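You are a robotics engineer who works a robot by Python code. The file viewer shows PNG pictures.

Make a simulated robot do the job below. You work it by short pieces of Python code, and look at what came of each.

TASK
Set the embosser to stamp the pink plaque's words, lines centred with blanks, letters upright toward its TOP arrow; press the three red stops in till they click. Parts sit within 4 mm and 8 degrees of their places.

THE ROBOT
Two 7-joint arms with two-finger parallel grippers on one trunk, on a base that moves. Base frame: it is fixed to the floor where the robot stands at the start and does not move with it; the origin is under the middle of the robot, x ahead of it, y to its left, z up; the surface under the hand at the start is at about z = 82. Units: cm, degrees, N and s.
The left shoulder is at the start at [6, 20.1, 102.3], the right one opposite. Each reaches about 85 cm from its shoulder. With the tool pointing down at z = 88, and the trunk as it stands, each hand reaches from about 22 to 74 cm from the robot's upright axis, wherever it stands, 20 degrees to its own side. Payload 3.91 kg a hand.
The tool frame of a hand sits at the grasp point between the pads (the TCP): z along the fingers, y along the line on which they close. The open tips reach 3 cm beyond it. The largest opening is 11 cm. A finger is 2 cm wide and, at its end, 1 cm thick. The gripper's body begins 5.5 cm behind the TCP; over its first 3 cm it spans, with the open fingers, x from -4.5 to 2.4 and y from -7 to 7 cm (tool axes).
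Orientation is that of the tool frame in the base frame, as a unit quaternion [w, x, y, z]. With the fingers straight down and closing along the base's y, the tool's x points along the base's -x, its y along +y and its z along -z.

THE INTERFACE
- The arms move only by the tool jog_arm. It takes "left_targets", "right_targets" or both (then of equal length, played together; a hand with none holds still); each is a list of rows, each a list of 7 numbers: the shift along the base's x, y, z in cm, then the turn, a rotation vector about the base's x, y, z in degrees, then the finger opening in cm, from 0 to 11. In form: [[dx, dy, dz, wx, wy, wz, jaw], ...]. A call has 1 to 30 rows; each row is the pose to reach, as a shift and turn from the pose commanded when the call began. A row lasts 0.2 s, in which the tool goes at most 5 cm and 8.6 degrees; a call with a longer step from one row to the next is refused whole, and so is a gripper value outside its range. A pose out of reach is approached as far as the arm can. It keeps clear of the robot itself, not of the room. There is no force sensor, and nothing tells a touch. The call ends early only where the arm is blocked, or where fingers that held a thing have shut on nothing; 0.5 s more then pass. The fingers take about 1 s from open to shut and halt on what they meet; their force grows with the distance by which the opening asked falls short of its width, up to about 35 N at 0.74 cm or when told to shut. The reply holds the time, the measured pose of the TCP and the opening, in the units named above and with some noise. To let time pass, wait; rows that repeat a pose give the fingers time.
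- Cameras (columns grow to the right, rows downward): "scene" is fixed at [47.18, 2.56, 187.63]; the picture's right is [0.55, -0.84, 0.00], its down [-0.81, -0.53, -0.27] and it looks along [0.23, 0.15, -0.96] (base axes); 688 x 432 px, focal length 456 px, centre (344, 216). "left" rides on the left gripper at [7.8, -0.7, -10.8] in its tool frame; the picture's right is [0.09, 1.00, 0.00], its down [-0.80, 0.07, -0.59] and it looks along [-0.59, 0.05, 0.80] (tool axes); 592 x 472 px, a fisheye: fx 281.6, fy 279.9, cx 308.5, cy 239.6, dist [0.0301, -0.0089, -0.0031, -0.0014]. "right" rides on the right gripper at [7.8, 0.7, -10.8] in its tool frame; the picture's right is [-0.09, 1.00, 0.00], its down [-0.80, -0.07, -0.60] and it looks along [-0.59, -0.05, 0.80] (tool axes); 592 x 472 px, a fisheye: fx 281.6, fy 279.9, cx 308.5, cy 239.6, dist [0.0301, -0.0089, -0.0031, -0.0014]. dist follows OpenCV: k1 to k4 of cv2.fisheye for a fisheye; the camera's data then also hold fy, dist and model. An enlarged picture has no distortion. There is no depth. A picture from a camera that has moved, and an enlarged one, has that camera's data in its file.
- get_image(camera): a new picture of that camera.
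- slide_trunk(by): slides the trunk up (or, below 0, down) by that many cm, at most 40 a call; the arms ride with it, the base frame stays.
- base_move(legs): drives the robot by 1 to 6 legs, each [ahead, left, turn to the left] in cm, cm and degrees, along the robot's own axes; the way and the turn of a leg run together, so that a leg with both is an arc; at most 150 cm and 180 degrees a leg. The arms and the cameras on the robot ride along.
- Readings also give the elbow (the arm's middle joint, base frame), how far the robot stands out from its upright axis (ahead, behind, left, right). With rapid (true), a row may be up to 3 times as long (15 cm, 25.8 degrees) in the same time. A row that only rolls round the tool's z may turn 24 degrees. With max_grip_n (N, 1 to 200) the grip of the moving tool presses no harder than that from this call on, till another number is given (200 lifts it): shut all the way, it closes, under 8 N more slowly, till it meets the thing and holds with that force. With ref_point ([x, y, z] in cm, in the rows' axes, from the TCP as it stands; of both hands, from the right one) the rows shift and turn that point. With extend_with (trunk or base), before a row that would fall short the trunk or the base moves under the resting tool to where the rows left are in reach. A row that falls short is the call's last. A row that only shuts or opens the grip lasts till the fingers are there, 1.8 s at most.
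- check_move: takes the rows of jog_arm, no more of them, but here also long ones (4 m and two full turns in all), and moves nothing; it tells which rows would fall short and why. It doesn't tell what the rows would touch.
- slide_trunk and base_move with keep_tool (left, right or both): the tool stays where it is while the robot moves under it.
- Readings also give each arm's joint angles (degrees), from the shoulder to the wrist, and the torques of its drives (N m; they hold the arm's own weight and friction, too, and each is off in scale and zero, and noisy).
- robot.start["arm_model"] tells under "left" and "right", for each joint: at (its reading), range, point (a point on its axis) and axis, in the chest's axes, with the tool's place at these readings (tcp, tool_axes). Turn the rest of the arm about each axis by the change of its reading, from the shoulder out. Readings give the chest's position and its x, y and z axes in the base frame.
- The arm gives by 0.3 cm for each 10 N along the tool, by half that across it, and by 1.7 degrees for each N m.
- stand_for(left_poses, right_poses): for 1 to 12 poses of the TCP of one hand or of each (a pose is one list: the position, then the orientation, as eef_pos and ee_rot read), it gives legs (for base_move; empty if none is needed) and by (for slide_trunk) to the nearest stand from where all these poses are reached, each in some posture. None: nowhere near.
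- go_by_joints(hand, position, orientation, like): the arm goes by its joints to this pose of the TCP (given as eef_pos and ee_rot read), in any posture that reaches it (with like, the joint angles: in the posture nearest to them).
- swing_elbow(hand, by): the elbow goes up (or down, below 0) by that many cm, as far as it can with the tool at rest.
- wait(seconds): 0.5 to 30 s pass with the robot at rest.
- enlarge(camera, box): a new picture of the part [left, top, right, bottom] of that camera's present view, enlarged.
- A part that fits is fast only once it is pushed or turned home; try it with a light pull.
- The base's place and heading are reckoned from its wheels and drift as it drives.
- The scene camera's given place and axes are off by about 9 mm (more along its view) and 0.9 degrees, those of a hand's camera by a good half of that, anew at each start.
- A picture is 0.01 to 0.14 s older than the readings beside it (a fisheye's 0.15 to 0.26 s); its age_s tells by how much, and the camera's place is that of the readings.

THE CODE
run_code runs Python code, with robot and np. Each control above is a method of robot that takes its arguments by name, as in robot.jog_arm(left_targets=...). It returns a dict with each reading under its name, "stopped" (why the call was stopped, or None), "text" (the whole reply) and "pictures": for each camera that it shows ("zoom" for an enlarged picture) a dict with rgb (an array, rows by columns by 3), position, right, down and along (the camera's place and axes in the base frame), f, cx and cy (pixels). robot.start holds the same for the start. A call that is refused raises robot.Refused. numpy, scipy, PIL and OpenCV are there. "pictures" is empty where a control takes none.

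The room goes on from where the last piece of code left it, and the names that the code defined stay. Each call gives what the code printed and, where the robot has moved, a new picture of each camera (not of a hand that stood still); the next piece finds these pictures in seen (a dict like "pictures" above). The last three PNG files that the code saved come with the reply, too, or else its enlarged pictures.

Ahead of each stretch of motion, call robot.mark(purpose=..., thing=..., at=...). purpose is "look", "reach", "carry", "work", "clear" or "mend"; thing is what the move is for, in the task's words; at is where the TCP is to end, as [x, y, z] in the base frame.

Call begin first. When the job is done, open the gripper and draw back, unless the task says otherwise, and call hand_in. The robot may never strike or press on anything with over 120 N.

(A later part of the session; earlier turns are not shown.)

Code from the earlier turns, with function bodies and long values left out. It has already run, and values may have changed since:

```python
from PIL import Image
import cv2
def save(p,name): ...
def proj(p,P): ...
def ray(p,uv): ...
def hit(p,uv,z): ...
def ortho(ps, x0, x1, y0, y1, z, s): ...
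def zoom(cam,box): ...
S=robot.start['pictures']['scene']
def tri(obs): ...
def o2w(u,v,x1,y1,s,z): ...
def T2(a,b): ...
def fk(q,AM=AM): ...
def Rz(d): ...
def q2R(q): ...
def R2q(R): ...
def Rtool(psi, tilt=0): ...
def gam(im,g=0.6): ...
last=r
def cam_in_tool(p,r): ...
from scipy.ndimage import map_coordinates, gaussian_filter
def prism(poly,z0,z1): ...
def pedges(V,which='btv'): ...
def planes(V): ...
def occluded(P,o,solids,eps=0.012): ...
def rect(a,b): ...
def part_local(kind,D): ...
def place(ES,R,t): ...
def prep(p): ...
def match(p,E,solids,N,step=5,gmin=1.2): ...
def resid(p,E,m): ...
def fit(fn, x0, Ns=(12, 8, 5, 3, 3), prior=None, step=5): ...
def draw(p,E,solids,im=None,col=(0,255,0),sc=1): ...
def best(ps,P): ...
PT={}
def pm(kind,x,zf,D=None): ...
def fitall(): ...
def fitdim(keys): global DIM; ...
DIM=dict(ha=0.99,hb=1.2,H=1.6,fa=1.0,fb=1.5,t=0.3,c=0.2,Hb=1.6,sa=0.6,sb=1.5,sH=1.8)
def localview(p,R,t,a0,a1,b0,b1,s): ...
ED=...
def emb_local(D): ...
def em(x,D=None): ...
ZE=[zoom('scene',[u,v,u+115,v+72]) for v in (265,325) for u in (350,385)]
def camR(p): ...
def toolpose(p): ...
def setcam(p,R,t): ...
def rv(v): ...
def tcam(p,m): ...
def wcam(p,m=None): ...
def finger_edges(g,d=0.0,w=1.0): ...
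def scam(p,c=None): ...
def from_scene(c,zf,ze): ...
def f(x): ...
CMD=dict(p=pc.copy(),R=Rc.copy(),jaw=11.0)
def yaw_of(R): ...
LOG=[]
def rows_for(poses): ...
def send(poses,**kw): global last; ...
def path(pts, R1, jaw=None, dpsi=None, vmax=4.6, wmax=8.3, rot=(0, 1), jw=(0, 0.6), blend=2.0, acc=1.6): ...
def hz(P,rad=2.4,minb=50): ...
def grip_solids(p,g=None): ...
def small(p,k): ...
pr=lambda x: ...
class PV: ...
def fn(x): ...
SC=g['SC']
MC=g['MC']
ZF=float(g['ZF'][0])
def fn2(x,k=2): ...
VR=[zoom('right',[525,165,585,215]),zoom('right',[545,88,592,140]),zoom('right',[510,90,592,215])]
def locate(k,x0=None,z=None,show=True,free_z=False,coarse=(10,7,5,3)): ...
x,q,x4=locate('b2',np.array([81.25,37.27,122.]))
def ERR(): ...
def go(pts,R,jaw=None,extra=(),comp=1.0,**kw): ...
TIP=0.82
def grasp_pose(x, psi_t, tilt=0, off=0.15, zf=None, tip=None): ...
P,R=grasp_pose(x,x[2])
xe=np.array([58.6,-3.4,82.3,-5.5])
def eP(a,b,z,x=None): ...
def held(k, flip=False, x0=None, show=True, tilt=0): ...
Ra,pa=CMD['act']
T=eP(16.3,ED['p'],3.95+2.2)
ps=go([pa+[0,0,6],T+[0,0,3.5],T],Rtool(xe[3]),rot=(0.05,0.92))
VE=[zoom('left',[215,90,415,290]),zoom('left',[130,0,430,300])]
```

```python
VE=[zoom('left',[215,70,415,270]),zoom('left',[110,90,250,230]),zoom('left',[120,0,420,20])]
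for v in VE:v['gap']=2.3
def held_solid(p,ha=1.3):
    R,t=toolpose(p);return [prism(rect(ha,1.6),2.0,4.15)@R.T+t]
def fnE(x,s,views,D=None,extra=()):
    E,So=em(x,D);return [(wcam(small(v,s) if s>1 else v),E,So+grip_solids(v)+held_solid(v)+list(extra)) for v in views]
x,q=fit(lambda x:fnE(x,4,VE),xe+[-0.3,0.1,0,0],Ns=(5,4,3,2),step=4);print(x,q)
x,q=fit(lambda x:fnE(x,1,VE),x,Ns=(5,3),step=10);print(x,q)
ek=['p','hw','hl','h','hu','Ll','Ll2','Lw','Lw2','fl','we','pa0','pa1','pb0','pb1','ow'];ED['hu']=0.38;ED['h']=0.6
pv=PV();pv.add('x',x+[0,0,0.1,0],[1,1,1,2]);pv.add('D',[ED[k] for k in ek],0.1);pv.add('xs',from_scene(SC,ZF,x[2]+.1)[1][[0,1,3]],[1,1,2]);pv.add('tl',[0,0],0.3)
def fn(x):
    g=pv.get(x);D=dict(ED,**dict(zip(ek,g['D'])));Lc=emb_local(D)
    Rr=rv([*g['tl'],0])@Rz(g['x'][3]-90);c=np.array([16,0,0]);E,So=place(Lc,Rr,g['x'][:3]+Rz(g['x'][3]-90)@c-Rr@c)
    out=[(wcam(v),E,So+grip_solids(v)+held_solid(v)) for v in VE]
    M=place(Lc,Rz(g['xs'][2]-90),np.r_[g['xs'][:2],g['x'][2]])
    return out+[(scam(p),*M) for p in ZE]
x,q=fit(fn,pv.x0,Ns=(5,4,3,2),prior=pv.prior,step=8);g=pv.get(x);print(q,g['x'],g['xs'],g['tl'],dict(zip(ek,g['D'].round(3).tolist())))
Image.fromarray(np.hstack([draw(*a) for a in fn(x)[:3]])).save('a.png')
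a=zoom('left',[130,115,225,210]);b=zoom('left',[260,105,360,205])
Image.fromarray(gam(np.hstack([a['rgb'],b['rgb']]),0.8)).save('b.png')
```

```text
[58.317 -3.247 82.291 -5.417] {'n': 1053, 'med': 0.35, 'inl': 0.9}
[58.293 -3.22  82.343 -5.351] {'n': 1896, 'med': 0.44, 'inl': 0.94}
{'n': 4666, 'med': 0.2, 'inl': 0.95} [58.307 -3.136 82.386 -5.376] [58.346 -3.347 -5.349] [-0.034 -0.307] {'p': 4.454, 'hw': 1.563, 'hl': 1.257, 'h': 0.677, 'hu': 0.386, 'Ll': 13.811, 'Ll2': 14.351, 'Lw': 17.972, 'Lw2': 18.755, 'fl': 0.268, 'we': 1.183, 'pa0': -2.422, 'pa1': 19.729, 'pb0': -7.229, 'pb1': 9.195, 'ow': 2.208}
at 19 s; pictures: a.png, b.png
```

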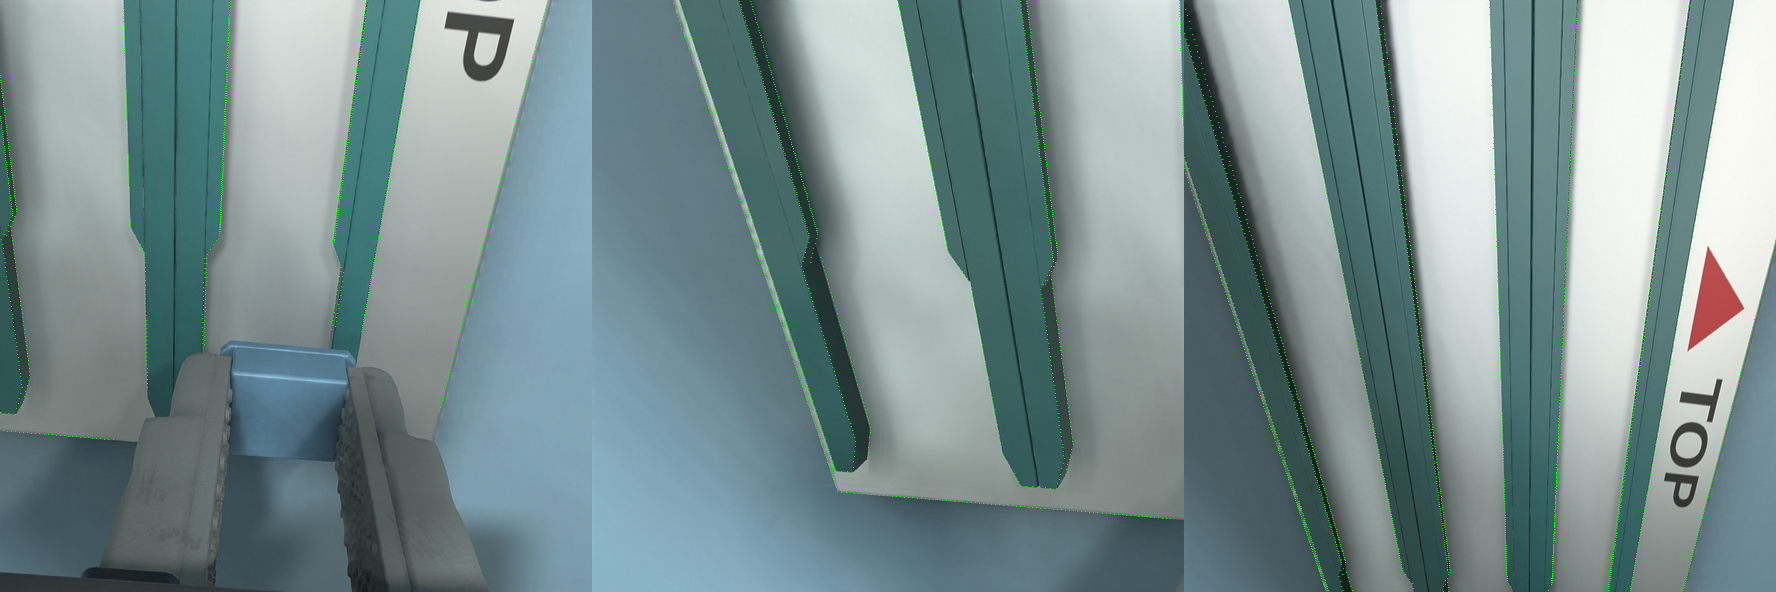

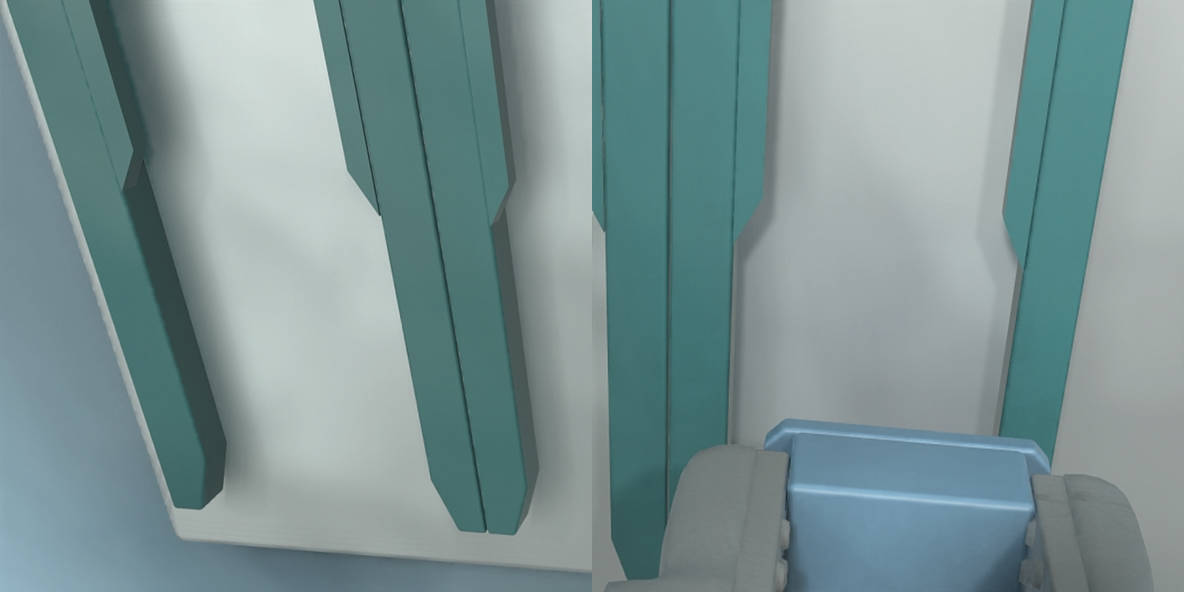

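```python
ED.update(dict(zip(ek,g['D'].round(3).tolist())));xe=g['x'].copy()
def toE(P,x=None):
    x=xe if x is None else x
    return Rz(x[3]-90).T@(np.asarray(P)-x[:3])
PLACED={1:[],0:[],-1:[]}
def row_solids():
    So=[]
    for r_,l in PLACED.items():
        w=sum(4 if PT[k]['kind']=='B2' else 0 if PT[k]['kind']=='stop' else 2 for k in l)
        if w:So.append(prism([(13.5-w,r_*ED['p']-1.3),(14.4,r_*ED['p']-1.3),(14.4,r_*ED['p']+1.3),(13.5-w,r_*ED['p']+1.3)],0,2.0)@Rz(xe[3]-90).T+xe[:3])
        if any(PT[k]['kind']=='stop' for k in l):So.append(prism([(14,r_*ED['p']-1.6),(15.8,r_*ED['p']-1.6),(15.8,r_*ED['p']+1.6),(14,r_*ED['p']+1.6)],0,2.0)@Rz(xe[3]-90).T+xe[:3])
    return So
def emb_locate(show=True,ha=1.3,update=True,Ns=(5,4,3,2)):
    global xe
    V=[hz(eP(15.5,b,0.3),4.6) for b in (-3.3,3.3)]+[hz(eP(9,0,0.3),7.5)]
    ex=row_solids()+held_solid(V[0],ha)
    x,q=fit(lambda x:fnE(x,4,V,extra=ex),xe,Ns=Ns,step=4)
    x,q=fit(lambda x:fnE(x,1,V,extra=ex),x,Ns=(5,3),step=10)
    print('emb',x.round(2),q,'bay shift',toE(eP(16,0,0,x)).round(2))
    if show:Image.fromarray(np.hstack([draw(*a) for a in fnE(x,1,V,extra=ex)])).save('emb.png')
    if update:xe=x
    return x,q
emb_locate(show=False)
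hx=np.array([-0.12,0,3.95]);R=Rtool(xe[3])
def tcp_for(a,row,z,R,hx):return eP(a,row*ED['p'],z)-R@hx
ps=go([tcp_for(19.4,1,1.5,R,hx),tcp_for(19.4,1,0.15,R,hx),tcp_for(16,1,-0.03,R,hx)],R,blend=0.5,vmax=1.0,acc=0.6)
r=send(ps)
emb_locate()
Ra,pa=CMD['act'];print('tile in embosser',toE(pa+Ra@hx)-[0,ED['p'],0],r['left_joint torques'],LOG[-2]['r']['left_joint torques'])
xh,q=held('b2')
```

```text
emb [58.3  -3.15 82.35 -5.38] {'n': 2048, 'med': 0.36, 'inl': 0.92} bay shift [16.01 -0.01 -0.03]
t 20.9 at [ 61.24 -19.52  86.37] err [-0.14 -0.08  0.14] [ 0.04  0.02 -0.1 ] gap 2.31 q [16.6, 49.9, -19.5, 56.8, -3.3, 65.5, -29.9] stop None
emb [58.42 -2.94 82.32 -5.62] {'n': 1776, 'med': 0.35, 'inl': 0.94} bay shift [15.78  0.03 -0.03]
tile in embosser [16.326 -0.028  0.099] [-6.31, -25.42, 0.05, -3.73, -0.04, 0.04, -0.05] [-7.41, -26.55, 0.12, -3.89, -0.05, 0.01, 0.0]
held b2 [-0.13  0.04  4.03  0.2  -0.85  0.02] {'n': 153, 'med': 0.11, 'inl': 0.97}
at 21 s; pictures: scene, left, emb.png, held.png
```

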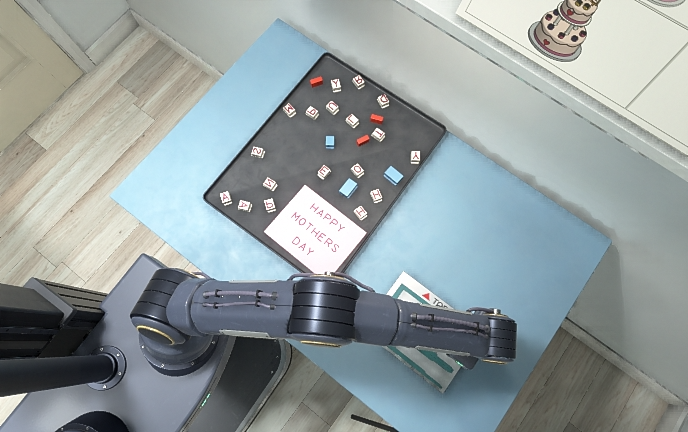

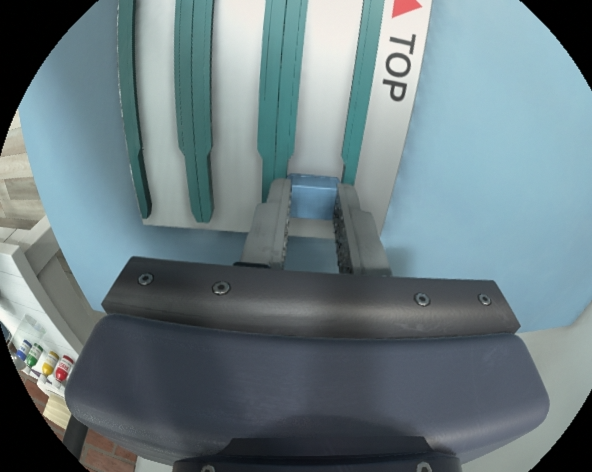

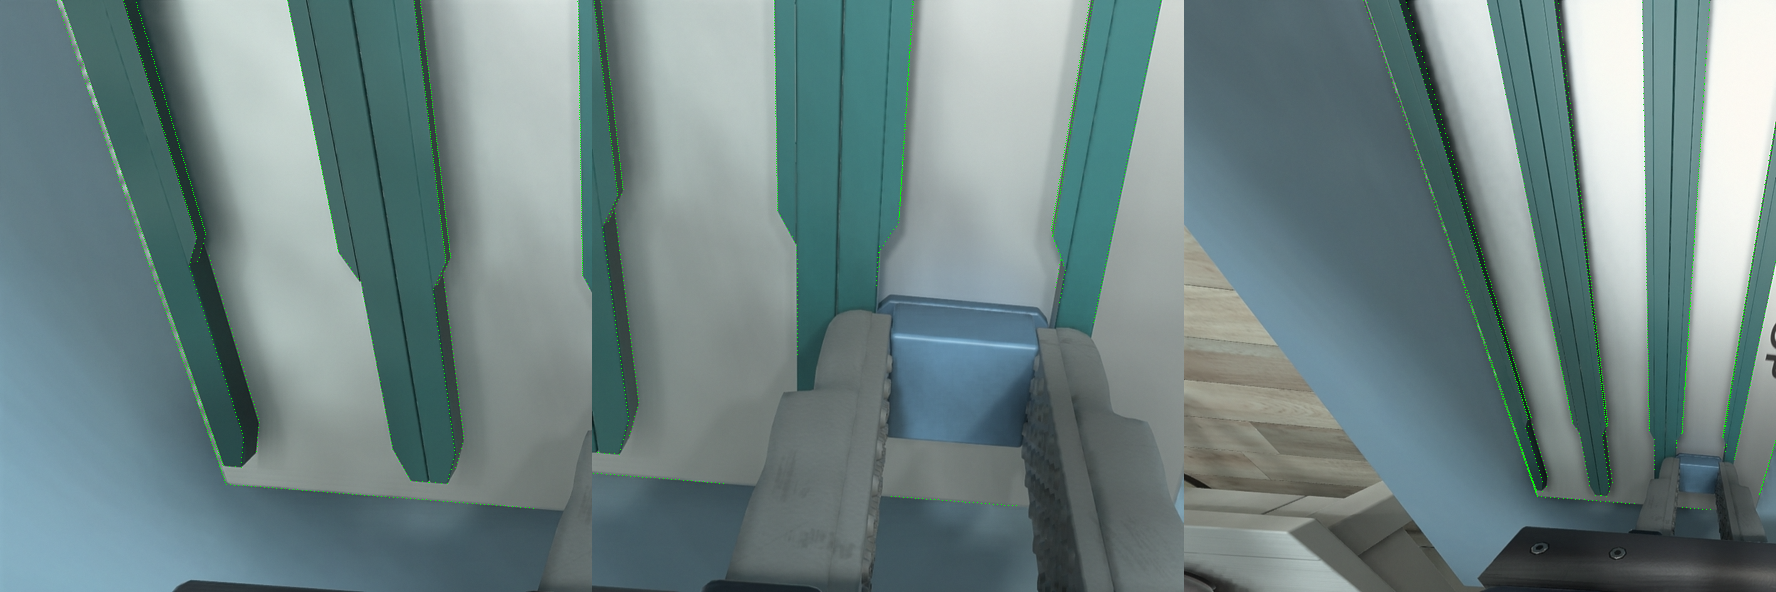

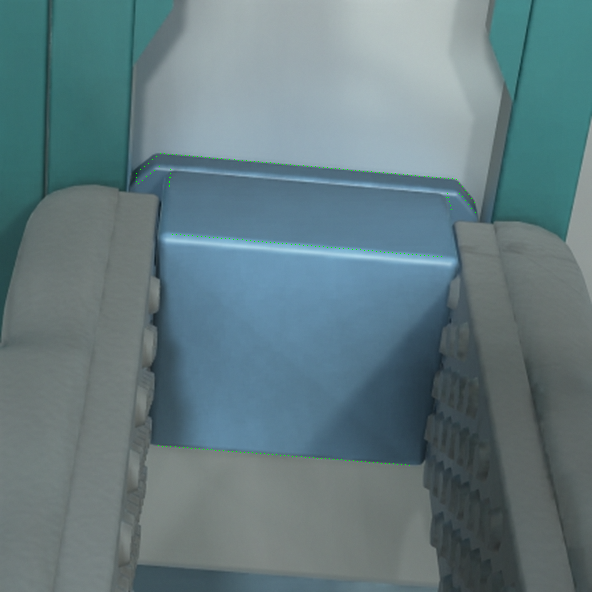

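```python
v=zoom('right',[525,165,585,215]);z=zoom('scene',[350,265,465,337]);z1_=zoom('scene',[385,325,500,397])
def cmp(a,b):
    A=a['rgb'].mean(2);B=b['rgb'].mean(2);B=B*A.mean()/B.mean()
    return np.clip(np.stack([A,B,B],-1),0,255).astype(np.uint8)
Image.fromarray(np.hstack([v['rgb'],cmp(VR[0],v)])).save('a.png')
Image.fromarray(np.hstack([cmp(ZE[0],z),cmp(ZE[3],z1_)])).save('b.png')
print(v['position'],VR[0]['position'])
def scene_emb():
    V=[zoom('scene',[u,v,u+115,v+72]) for v in (265,325) for u in (350,385)]
    x,q=fit(lambda x:[(scam(p),*em([x[0],x[1],82.386,x[2]])) for p in V],XS[-1],Ns=(5,3,2,2),step=8)
    d=toE(eP(16,0,0,np.r_[x[:2],0,x[2]]),np.r_[XS[0][:2],0,XS[0][2]])
    XS.append(x);print('scene emb',x.round(2),q,'bay since start',d.round(2))
XS=[g['xs'].copy()];scene_emb()
```

```text
[ 10.24   2.45 119.87] [ 10.26   2.46 119.87]
scene emb [58.33 -3.32 -5.51] {'n': 1296, 'med': 0.38, 'inl': 0.78} bay since start [15.97 -0.07  0.  ]
at 21 s; pictures: a.png, b.png
```

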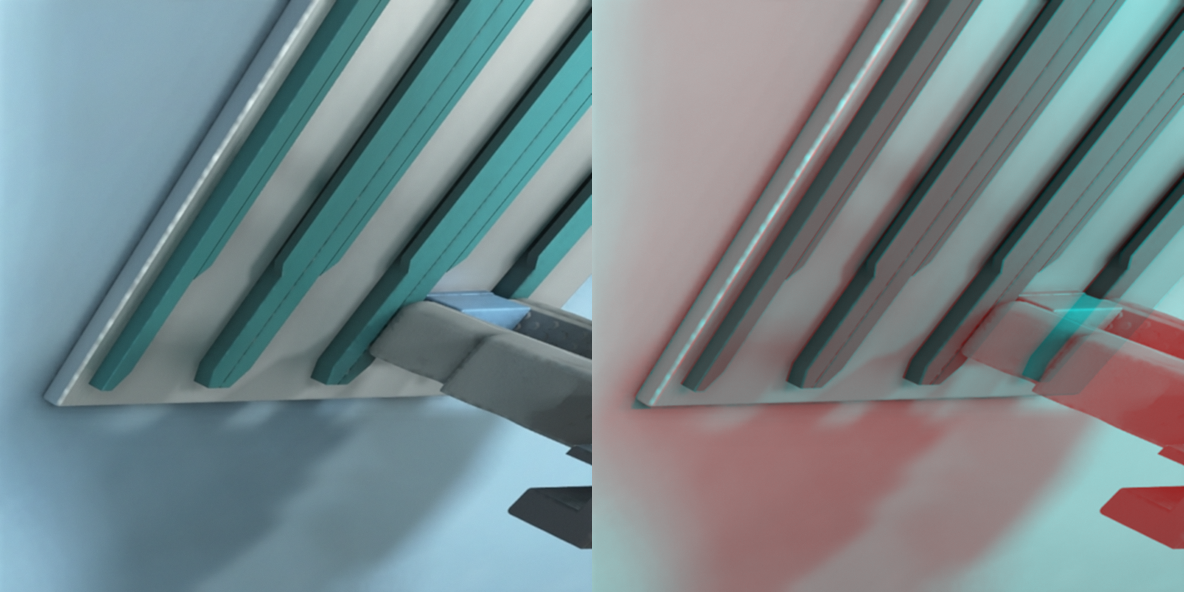

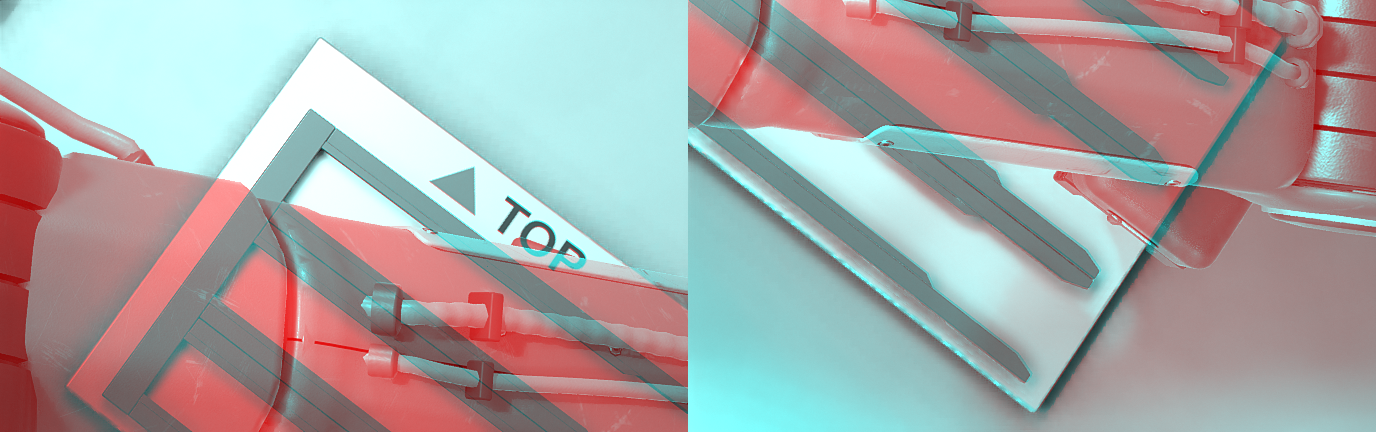

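```python
def em6(x):
    Rr=Rz(x[3]-90)@rv([x[4],x[5],0]);c=np.array([16,0,0]);return Rr,x[:3]+Rz(x[3]-90)@c-Rr@c
ELOC=emb_local(ED)
def emb_locate(show=True,ha=1.3,update=True,Ns=(5,4,3,2)):
    global xe,xe6
    V=[hz(eP(15.5,b,0.3),4.6) for b in (-3.3,3.3)]+[hz(eP(11,0,0.3),7.5)]
    ex=row_solids()+held_solid(V[0],ha)+grip_solids(V[0])
    def fn(x,s):
        E,So=place(ELOC,*em6(x));return [(wcam(small(v,s) if s>1 else v),E,So+ex) for v in V]
    x,q=fit(lambda x:fn(x,4),np.r_[xe,0,0],Ns=Ns,step=4,prior=lambda x:x[4:]/0.1)
    x,q=fit(lambda x:fn(x,1),x,Ns=(5,3,2),step=10,prior=lambda x:x[4:]/0.5)
    print('emb',x.round(2),q,'bay shift',(toE(eP(16,0,0,x))-[16,0,0]).round(2))
    if show:Image.fromarray(np.hstack([draw(*a) for a in fn(x,1)])).save('emb.png')
    if update:xe=x[:4].copy();xe6=x
    return x,q
def rel(hx,row):
    Ra,pa=CMD['act'];Re,te=em6(xe6);return Re.T@(pa+Ra@hx-te)-[0,row*ED['p'],0]
emb_locate(show=False);print(rel(hx,1))
d=rel(hx,1)
robot.mark(purpose='work',thing='small blank',at=tcp_for(13,1,0,R,hx).tolist())
r=send(path([CMD['p']+Rz(xe[3]-90)@[-0.5,0,-0.08],CMD['p']+Rz(xe[3]-90)@[13.1-d[0],0,-0.08]],CMD['R'],vmax=0.8,acc=0.6))
emb_locate(show=False);print(rel(hx,1),r['left_joint torques']);scene_emb()
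xh,q=held('b2')
```

```text
emb [58.44 -2.93 82.35 -5.66  0.26  0.08] {'n': 1806, 'med': 0.26, 'inl': 0.96} bay shift [-0.01  0.    0.03]
[16.332 -0.032  0.051]
t 22.4 at [ 61.64 -16.08  86.4 ] err [-0.06  0.15  0.25] [ 0.13  0.01 -0.06] gap 2.31 q [16.7, 44.7, -20.0, 66.5, -4.1, 60.7, -31.1] stop None
emb [58.44 -3.2  82.38 -5.53  0.25 -0.02] {'n': 1262, 'med': 0.28, 'inl': 0.95} bay shift [0.27 0.06 0.03]
[12.599 -0.024  0.047] [-6.13, -22.74, -0.23, -3.44, -0.18, 0.07, 0.07]
scene emb [58.32 -3.29 -5.5 ] {'n': 1302, 'med': 0.4, 'inl': 0.81} bay since start [15.94 -0.07  0.  ]
held b2 [-0.13 -0.    4.03  0.21 -0.9   0.05] {'n': 145, 'med': 0.09, 'inl': 0.99}
at 22 s; pictures: scene, left, held.png
```

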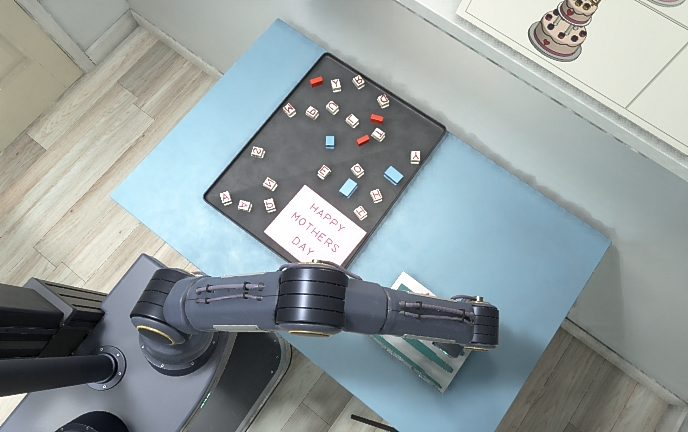

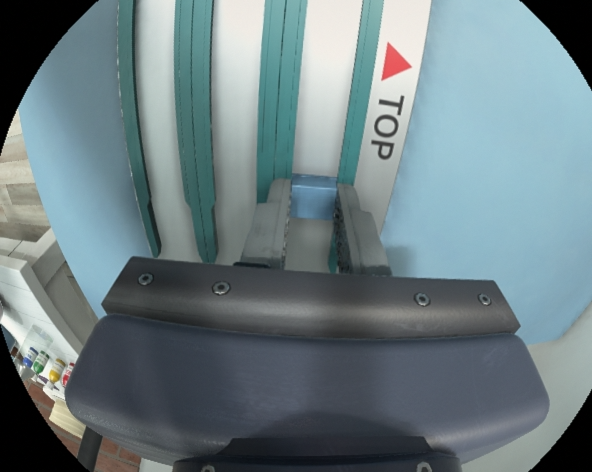

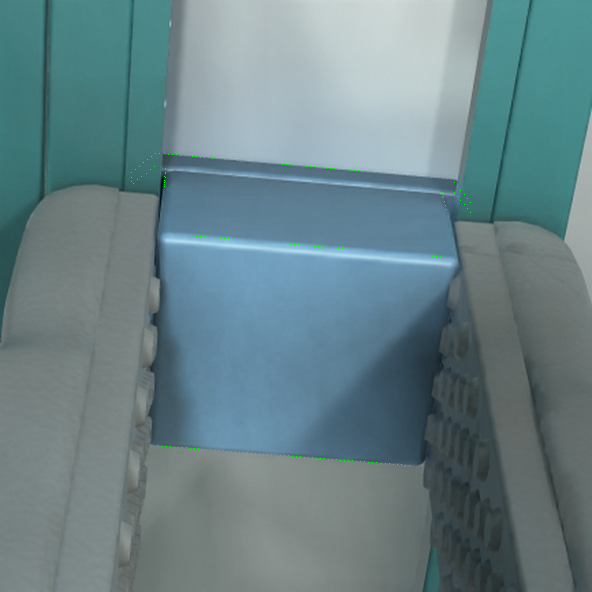

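```python
OPEN=3.5
CMD['psi']=yaw_of(CMD['R'])
def release(k,row,thing,jaw=OPEN):
    robot.mark(purpose='clear',thing=thing,at=CMD['act'][1].tolist())
    send([(CMD['p'],CMD['R'],jaw)]);PLACED[row].append(k)
def goabs(pts,psi,tilt=0,jaw=None,e=(-0.1,0.1,0.1),**kw):
    cur=CMD['psi']+((yaw_of(CMD['R'])-CMD['psi']+180)%360-180)
    ps=path([np.array(p,float)-(np.array(e) if i else 0) for i,p in enumerate(pts)],Rtool(psi,tilt),jaw=jaw,dpsi=psi-cur,**kw)
    c=robot.check_move(left_targets=rows_for(ps[:30]))['text']
    if 'every row' not in c or len(ps)>30: raise RuntimeError(c+str(len(ps)))
    r=send(ps);CMD['psi']=psi;return r
JOB={}
def to_tile(k,psi_t,thing,tilt=0,off=0.2,hover=2.8,jaw=OPEN,tip=None):
    x=PT[k]['x'];psi_t=x[2]+180*round((psi_t-x[2])/180)
    P,R=grasp_pose(x,psi_t,tilt,off,tip=tip);JOB.update(k=k,thing=thing,tilt=tilt,off=off,dpsi=psi_t-x[2],tip=tip)
    robot.mark(purpose='reach',thing=thing,at=P.tolist())
    goabs([CMD['p']+[0,0,5],P+[0,0,hover+2.5],P+[0,0,hover]],psi_t,tilt,jaw=jaw,rot=(0.04,0.95),jw=(0.1,0.6))
    x,q,x4=locate(k);JOB.update(x=x,q=q,x4=x4)
X,_=from_scene(SC,ZF,82.4)
for k in PT:
    if k!='b2':PT[k]['x']=X[k]
def scene_check(keys):
    for k in keys:
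        o=PT[k];uv=proj(scam(S),[*o['x'][:2],83.2]);p=zoom('scene',[uv[0]-48,uv[1]-30,uv[0]+48,uv[1]+30])
        x,q=fit(lambda x:[(scam(p),*pm(o['kind'],x,ZF))],o['x'],Ns=(4,3,2),prior=lambda x:(x-o['x'])/[1,1,10])
        print('scene',k,(x-o['x']).round(2),q)
scene_check(['Y2'])
release('b2',1,'small blank')
to_tile('Y2',29,'letter Y',off=0.25,jaw=3.5)
p=hz([*JOB['x'][:2],83],5);save(p,'a.png')
```

```text
scene Y2 [ 0.    0.01 -0.1 ] {'n': 85, 'med': 0.32, 'inl': 0.99}
t 23.2 at [ 61.68 -16.07  86.4 ] err [-0.02  0.16  0.25] [ 0.11 -0.04 -0.04] gap 3.49 q [16.7, 44.6, -20.0, 66.5, -4.1, 60.7, -31.1] stop None
t 26.4 at [93.46  9.94 88.94] err [-0.11 -0.04  0.2 ] [-0.2  -0.09  0.29] gap 3.49 q [61.6, 47.2, -24.4, 37.9, 13.2, 77.5, -44.2] stop None
Y2 was [  93.59    9.86 -150.64] is [  93.67    9.87 -151.09] {'n': 264, 'med': 0.31, 'inl': 0.95} free z [  93.7     9.82 -151.07   82.1 ] {'n': 281, 'med': 0.21, 'inl': 0.89}
at 26 s; pictures: scene, left, loc.png, a.png
```

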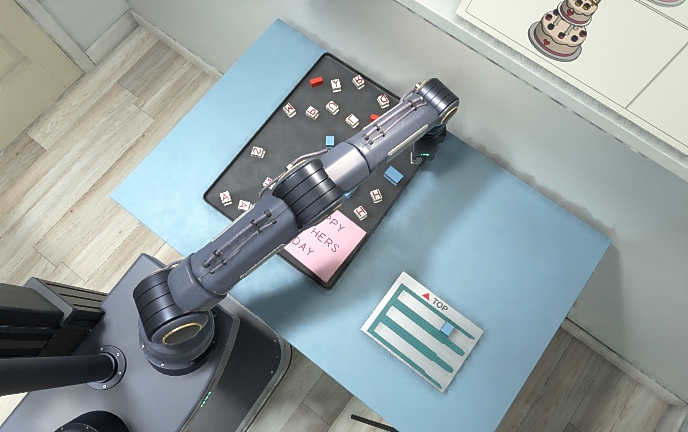

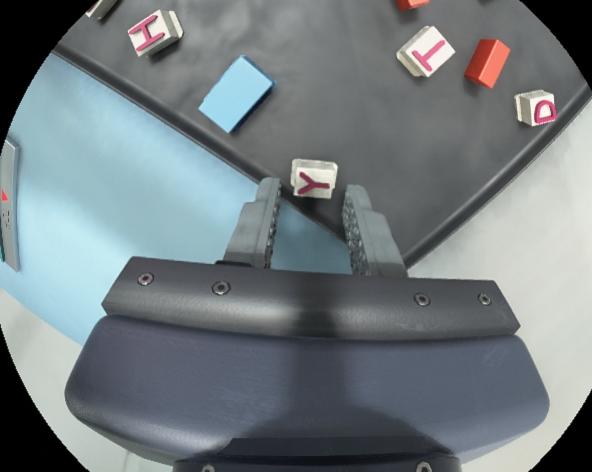

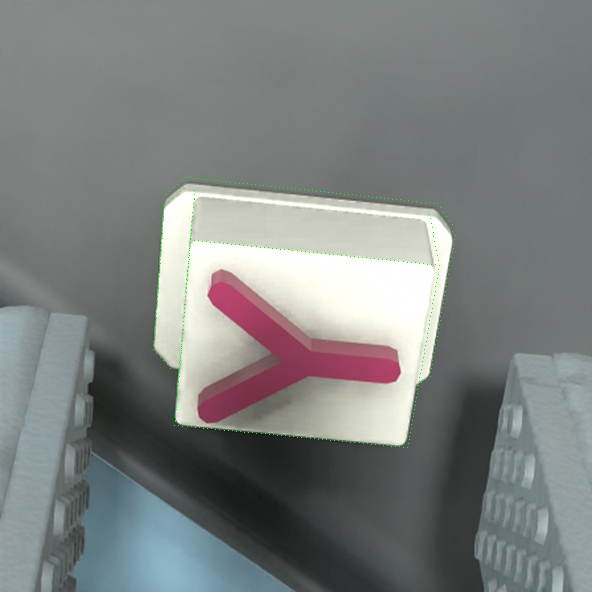

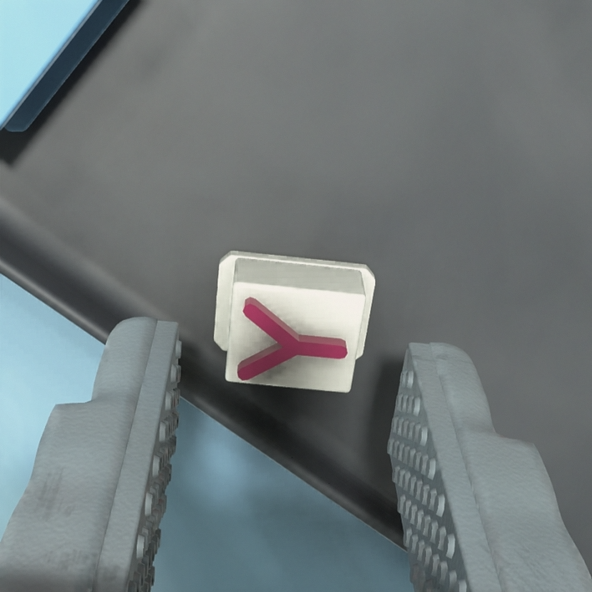

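```python
p=hz([90,9,83],7);uv=proj(scam(S),[91,9,83]);sz=zoom('scene',[uv[0]-57,uv[1]-36,uv[0]+57,uv[1]+36])
P,R=grasp_pose(JOB['x'],JOB['x'][2]+180,0,0.25)
ims=[]
for c in (wcam(p),scam(sz)):
    im=ortho(c,85,98,4,14,83.1,60).copy()
    for s in(-1,1):
        Q=np.array([P+R@[a,s*b,3] for a,b in((-1,1.7),(1,1.7),(1,2.7),(-1,2.7))])
        cv2.polylines(im,[np.c_[(14-Q[:,1])*60,(98-Q[:,0])*60].round().astype(np.int32)],True,(0,255,0))
    ims.append(gam(im,0.7))
    for xx in (86,88,90):
        row=im[int((98-xx)*60)].astype(int);b=(row[:,2]-row[:,0]>18)&(np.arange(600)>330);print(xx,14-np.argmax(b)/60,c['position'])
Image.fromarray(np.hstack(ims)).save('a.png')
a=hz([104,6.5,83],4);b=hz([80,8,83],4)
Image.fromarray(gam(np.hstack([a['rgb'],b['rgb']]),0.7)).save('b.png')
```

```text
86 7.8 [89.065 15.833 99.746]
88 7.65 [89.065 15.833 99.746]
90 7.516666666666667 [89.065 15.833 99.746]
86 7.45 [ 47.058   1.382 187.149]
88 7.3 [ 47.058   1.382 187.149]
90 7.1 [ 47.058   1.382 187.149]
at 26 s; pictures: a.png, b.png
```

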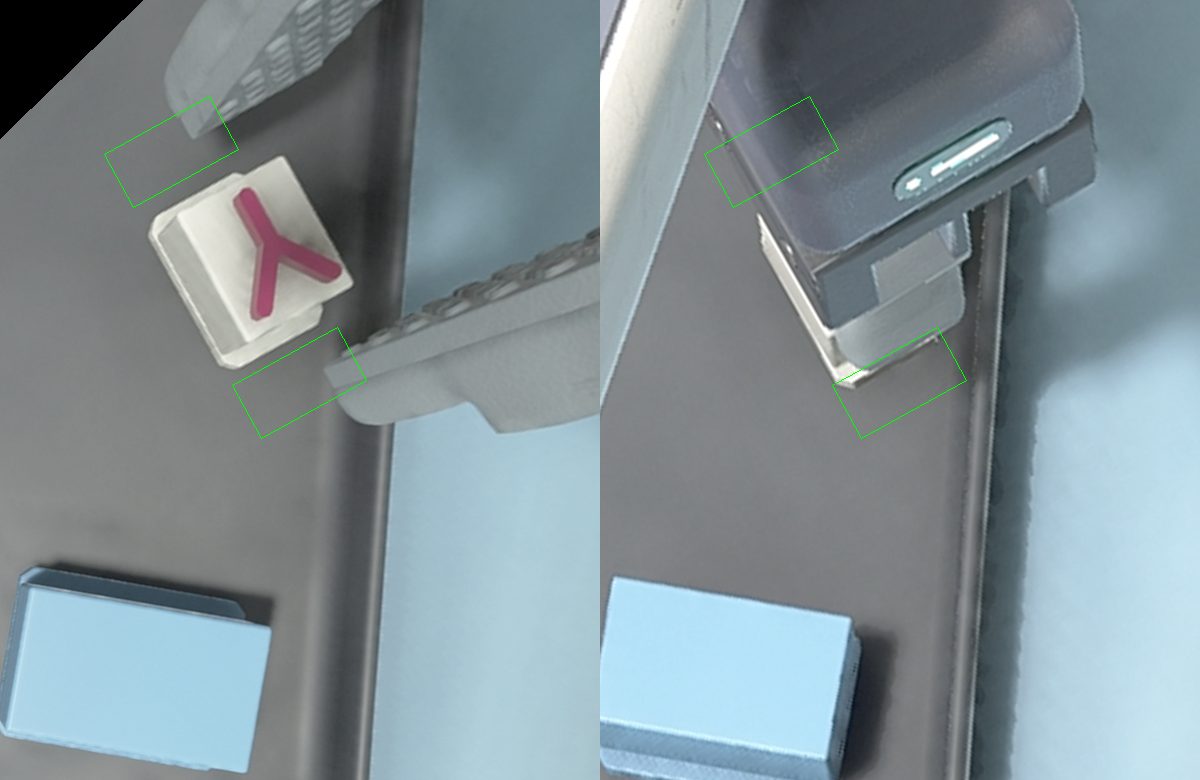

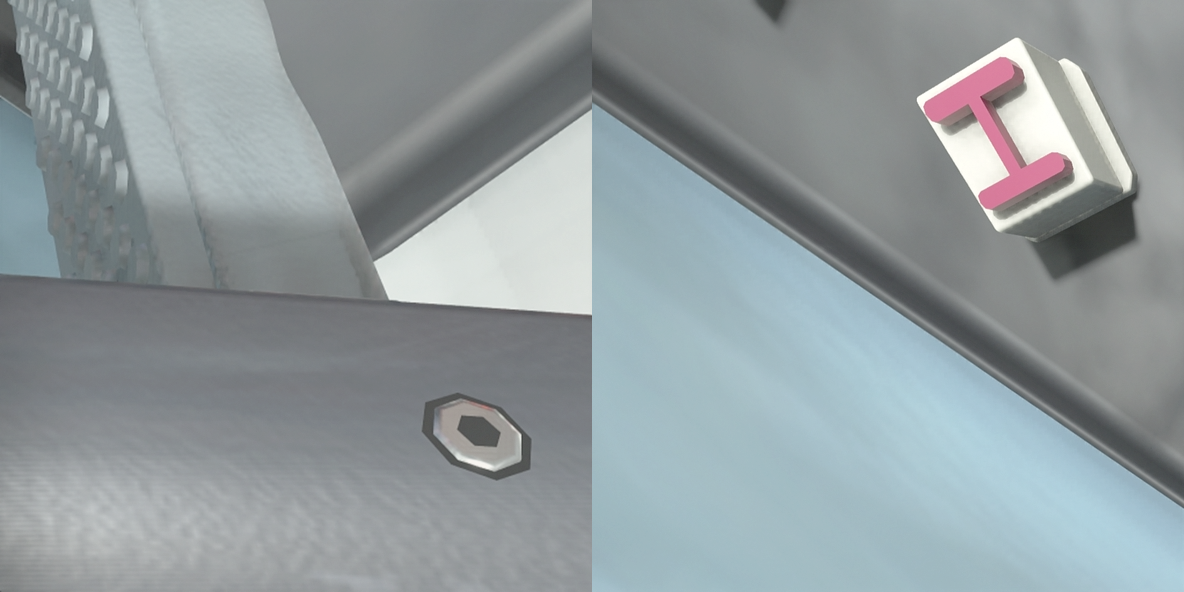

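```python
TIP=0.9;ZF=82.15
def pick(jaw=1.8,pre=None):
    k=JOB['k'];x4=JOB['x4'];x=JOB['x'];assert JOB['q']['inl']>0.75 and abs(x4[3]-ZF)<0.35,'poor fit'
    P,R=grasp_pose(x4,x4[2]+JOB['dpsi'],JOB['tilt'],JOB['off'],zf=x4[3],tip=JOB['tip'])
    robot.mark(purpose='reach',thing=JOB['thing'],at=P.tolist())
    r=send(go([P+[0,0,1.6],P],R,jaw=pre,extra=(jaw,),blend=0.6,acc=1.0))
    Ra,pa=CMD['act'];JOB['h0']=Ra.T@(np.r_[x4[:2],x4[3]]-pa);print('expected in hand',JOB['h0'].round(2))
    assert abs(r['left_finger_gap']-(2.9 if PT[k]['kind']=='stop' else 2.3))<0.25,'bad grip'
def carry(row,a=None,up=1.6):
    k=JOB['k'];flip=abs((JOB['dpsi']+180)%360-180)>90
    if 'flip' in JOB: flip=JOB.pop('flip')
    psi=xe[3]+(180 if flip else 0);R=Rtool(psi,JOB['tilt']);h=JOB['h0']*[1,0,1]
    a=(19.35+(1 if PT[k]['kind']=='B2' else 0)) if a is None else a;JOB.update(row=row,a0=a,dpe=psi-xe[3])
    T=tcp_for(a,row,up,R,h)
    robot.mark(purpose='carry',thing=JOB['thing'],at=tcp_for(a,row,0,R,h).tolist())
    goabs([CMD['p']+[0,0,5.5],T+[0,0,3.5],T],psi,JOB['tilt'],rot=(0.05,0.93))
    measure()
def measure():
    k=JOB['k'];h=JOB['h0']*[1,0,1]
    xh,q=held(k,x0=np.r_[h,0,0,0],tilt=JOB['tilt']);JOB['xh']=xh;JOB['qh']=q
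    x,q=emb_locate(ha=2.3 if PT[k]['kind']=='B2' else 1.4);JOB['qe']=q;print('rel',rel(xh[:3],JOB['row']).round(2))
JOB['off']=0.3
pick(pre=3.3 if False else None)
carry(1)
```

```text
t 28.8 at [93.44 10.21 85.85] err [-0.22  0.09  0.05] [0.12 0.2  0.02] gap 2.3 q [62.4, 50.0, -23.8, 38.0, 13.3, 75.1, -45.2] stop None
expected in hand [-0.49  0.04  3.75]
t 33.9 at [ 60.96 -23.37  87.8 ] err [-0.1   0.11  0.17] [-0.01 -0.07  0.36] gap 2.3 q [7.3, 62.0, -51.7, 42.2, 28.1, 76.3, 140.3] stop None
held Y2 [-0.45  0.    4.01 -0.21  0.34  0.08] {'n': 131, 'med': 0.11, 'inl': 0.98}
emb [58.18 -3.   82.38 -5.18 -0.11  0.06] {'n': 310, 'med': 0.17, 'inl': 0.91} bay shift [-0.17 -0.18 -0.  ]
rel [19.59  0.16  1.42]
at 34 s; pictures: scene, left, held.png, emb.png
```

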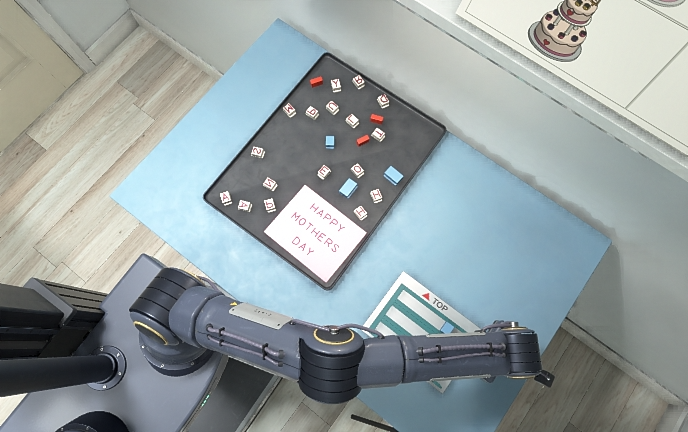

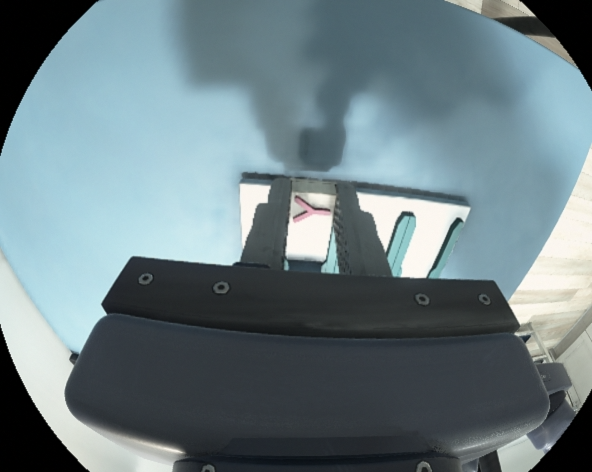

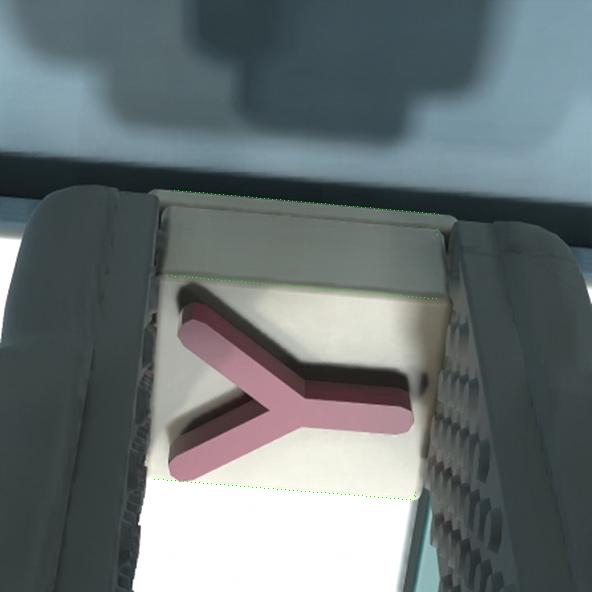

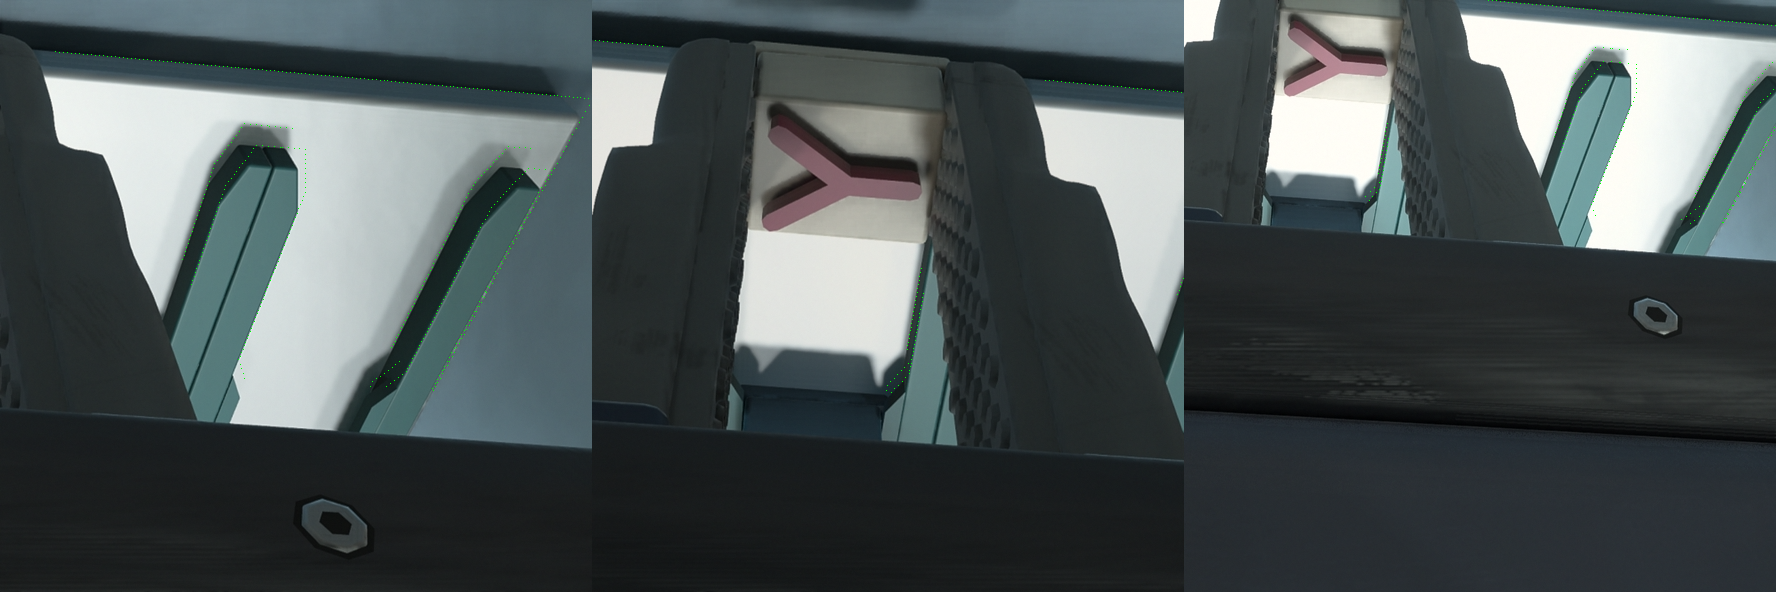

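```python
def teal(p,k):
    key='smt%d'%k
    if key not in p:
        q={a:b for a,b in small(p,k).items() if a!='fl'};im=q['rgb'].astype(float)
        c=np.clip(((im[...,1]-im[...,0])-1.5*np.maximum(im[...,2]-im[...,1],0))/(im[...,1]+im[...,0]+10),0,0.12)/0.12*200
        q['fl']=np.stack([gaussian_filter(c,0.7)]*3);p[key]=q
    return p[key]
def emb_locate(show=True,ha=1.3,update=True):
    global xe,xe6
    B=toE(CMD['pic']['position'])[0]>18
    V=[hz(eP(16.8 if B else 15.5,b,0.3),4.6) for b in ((-4.5,0,5) if B else (-3.3,3.3))]+([] if B else [hz(eP(11,0,0.3),7.5)])
    ex=row_solids()+held_solid(V[0],ha)+grip_solids(V[0])
    def fn(x,s):
        E,So=place(ELOC,*em6(x));return [(wcam(teal(v,s) if s>1 else v),E[4:] if s>1 else E,So+ex) for v in V]
    x0=np.r_[xe,0,0]
    pr=lambda x:np.r_[x[4:]/0.1,(x[2]-82.37)/0.1,(x[3]-x0[3])/0.5]
    x,q=fit(lambda x:fn(x,4),x0,Ns=(9,7,5,3),step=3,prior=pr)
    x,q=fit(lambda x:fn(x,2),x,Ns=(5,3,3),step=3,prior=pr)
    x,q=fit(lambda x:fn(x,1),x,Ns=(4,3,2),step=6,prior=lambda x:x[4:]/0.3)
    print('emb',x.round(2),q,'bay shift',(toE(eP(16,0,0,x))-[16,0,0]).round(2))
    if show:Image.fromarray(np.hstack([draw(*a) for a in fn(x,1)])).save('emb.png')
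    if update:xe=x[:4].copy();xe6=x
    return x,q
measure();scene_emb()
```

```text
held Y2 [-0.43  0.    3.99 -0.17  0.29  0.08] {'n': 131, 'med': 0.09, 'inl': 0.97}
emb [58.14 -3.73 82.4  -5.26  0.01  0.16] {'n': 319, 'med': 0.3, 'inl': 0.87} bay shift [0.72 0.01 0.02]
rel [18.87  0.15  1.42]
scene emb [58.32 -3.29 -5.54] {'n': 1553, 'med': 0.16, 'inl': 0.9} bay since start [15.95 -0.09  0.  ]
at 34 s; pictures: held.png, emb.png
```

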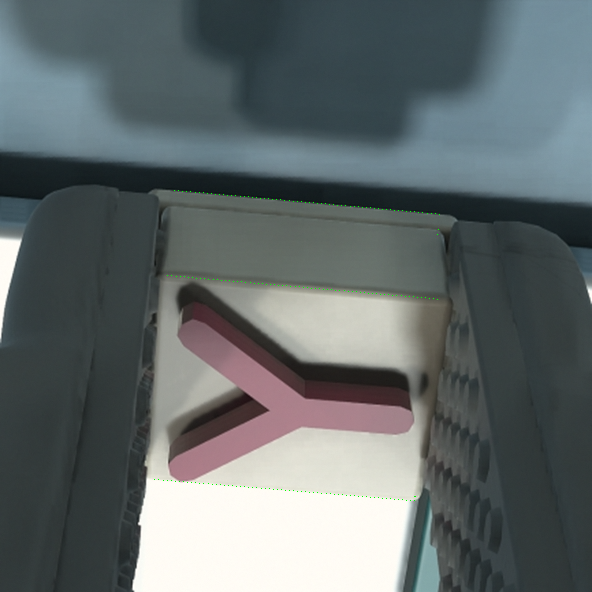

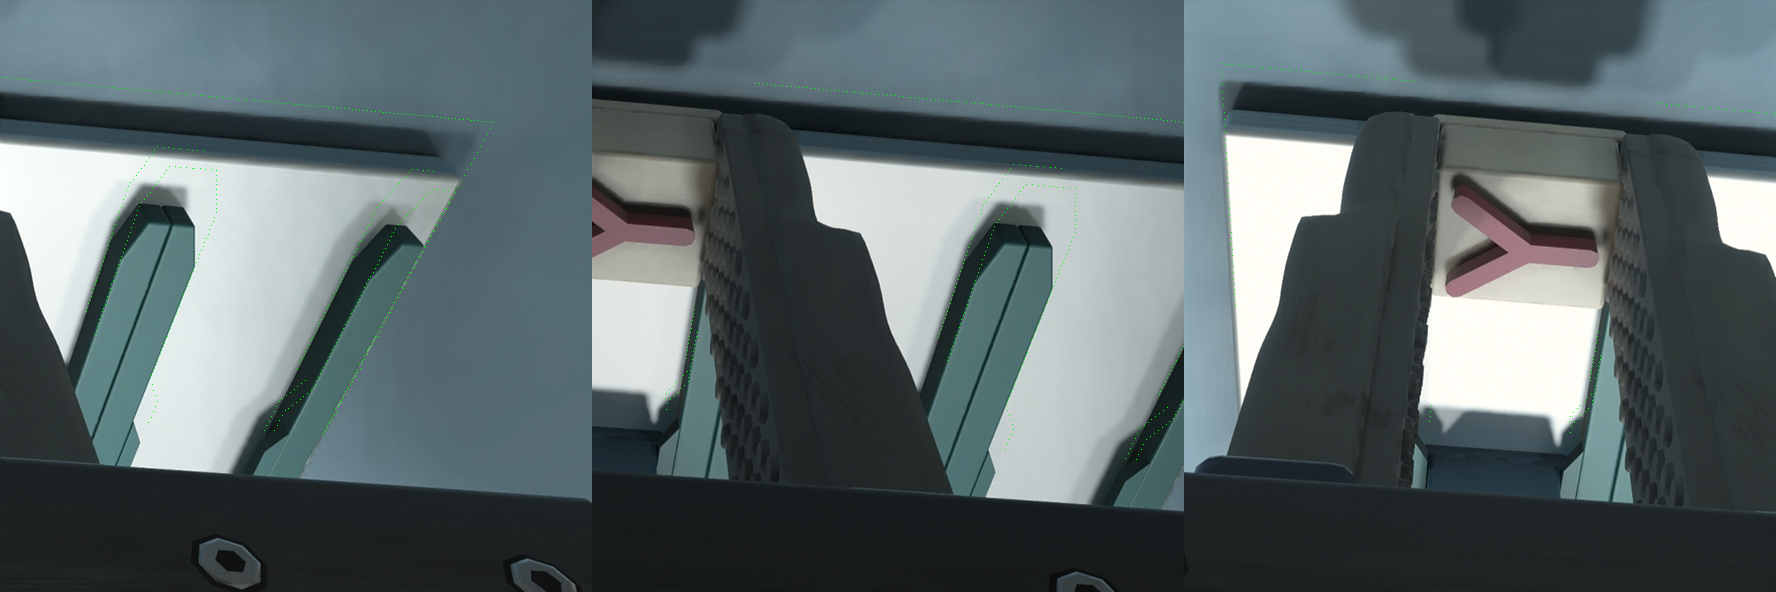

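```python
def tmask(p):
    im=cv2.GaussianBlur(p['rgb'],(0,0),0.8).astype(float);R_,G_,B_=im[...,0],im[...,1],im[...,2]
    return ((G_-R_)/(G_+R_+10)>0.075)&((B_-G_)<0.42*(G_-R_))
def smask(c,solids):
    m=np.zeros(c['rgb'].shape[:2],np.uint8)
    for V in solids:
        d=(V-c['position'])@c['along'];pts=list(V[d>2])
        for i in np.where(d>2)[0]:
            for j in np.where(d<=2)[0]: pts.append(V[i]+(V[j]-V[i])*(d[i]-2)/(d[i]-d[j]))
        if len(pts)<3:continue
        cv2.fillConvexPoly(m,cv2.convexHull((proj(c,np.array(pts))*8).round().astype(np.int32)),1,shift=3)
    return m>0
XE={'A':np.array([58.42,-3.15,82.36,-5.55]),'B':np.array([58.3,-2.35,82.36,-5.4])}
def emb_locate(show=True,ha=1.3,update=True):
    global xe,xe6
    Ra,pa=CMD['act'];B=Ra[1,0]<0;key='B' if B else 'A';xe=XE[key].copy()
    V=[hz(eP(16.8 if B else 15.5,b,0.3),4.6) for b in ((-4.5,0,5) if B else (-3.3,3.3))]+([] if B else [hz(eP(11,0,0.3),7.5)])
    ex=row_solids()+held_solid(V[0],ha)+grip_solids(V[0])
    cs=[wcam(small(v,2)) for v in V];tm=[tmask(c) for c in cs];ok=[~smask(c,ex) for c in cs]
    def cost(da,db):
        So=place(ELOC,Rz(xe[3]-90),eP(da,db,0))[1][1:]
        return sum(((smask(c,So)^t)&o).sum() for c,t,o in zip(cs,tm,ok))
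    da=db=0
    for it in range(2):
        db=min(np.arange(-.8,.81,.05),key=lambda b:cost(da,b));da=min(np.arange(-1.2,1.21,.05),key=lambda a:cost(a,db))
    def fn(x,s):
        E,So=place(ELOC,*em6(x));return [(wcam(small(v,s) if s>1 else v),E,So+ex) for v in V]
    x0=np.r_[eP(da,db,0),xe[3],0,0]
    pr=lambda x:np.r_[x[4:]/0.1,(x[2]-82.37)/0.1,(x[3]-x0[3])/0.5]
    x,q=fit(lambda x:fn(x,2),x0,Ns=(4,3,3),step=3,prior=pr)
    x,q=fit(lambda x:fn(x,1),x,Ns=(4,3,2),step=6,prior=lambda x:x[4:]/0.3)
    print('emb',key,x.round(2),q,'coarse',round(da,2),round(db,2),'bay shift',(toE(eP(16,0,0,x))-[16,0,0]).round(2))
    if show:Image.fromarray(np.hstack([draw(*a) for a in fn(x,1)])).save('emb.png')
    if update:xe=x[:4].copy();xe6=x;XE[key]=xe.copy()
    return x,q
measure()
```

```text
held Y2 [-0.44  0.    3.99 -0.16  0.3   0.09] {'n': 131, 'med': 0.08, 'inl': 0.98}
emb B [58.26 -2.58 82.41 -5.29  0.04  0.23] {'n': 528, 'med': 0.24, 'inl': 0.9} coarse 0.25 0.0 bay shift [0.23 0.01 0.05]
rel [20.02  0.16  1.41]
at 34 s; pictures: held.png, emb.png
```

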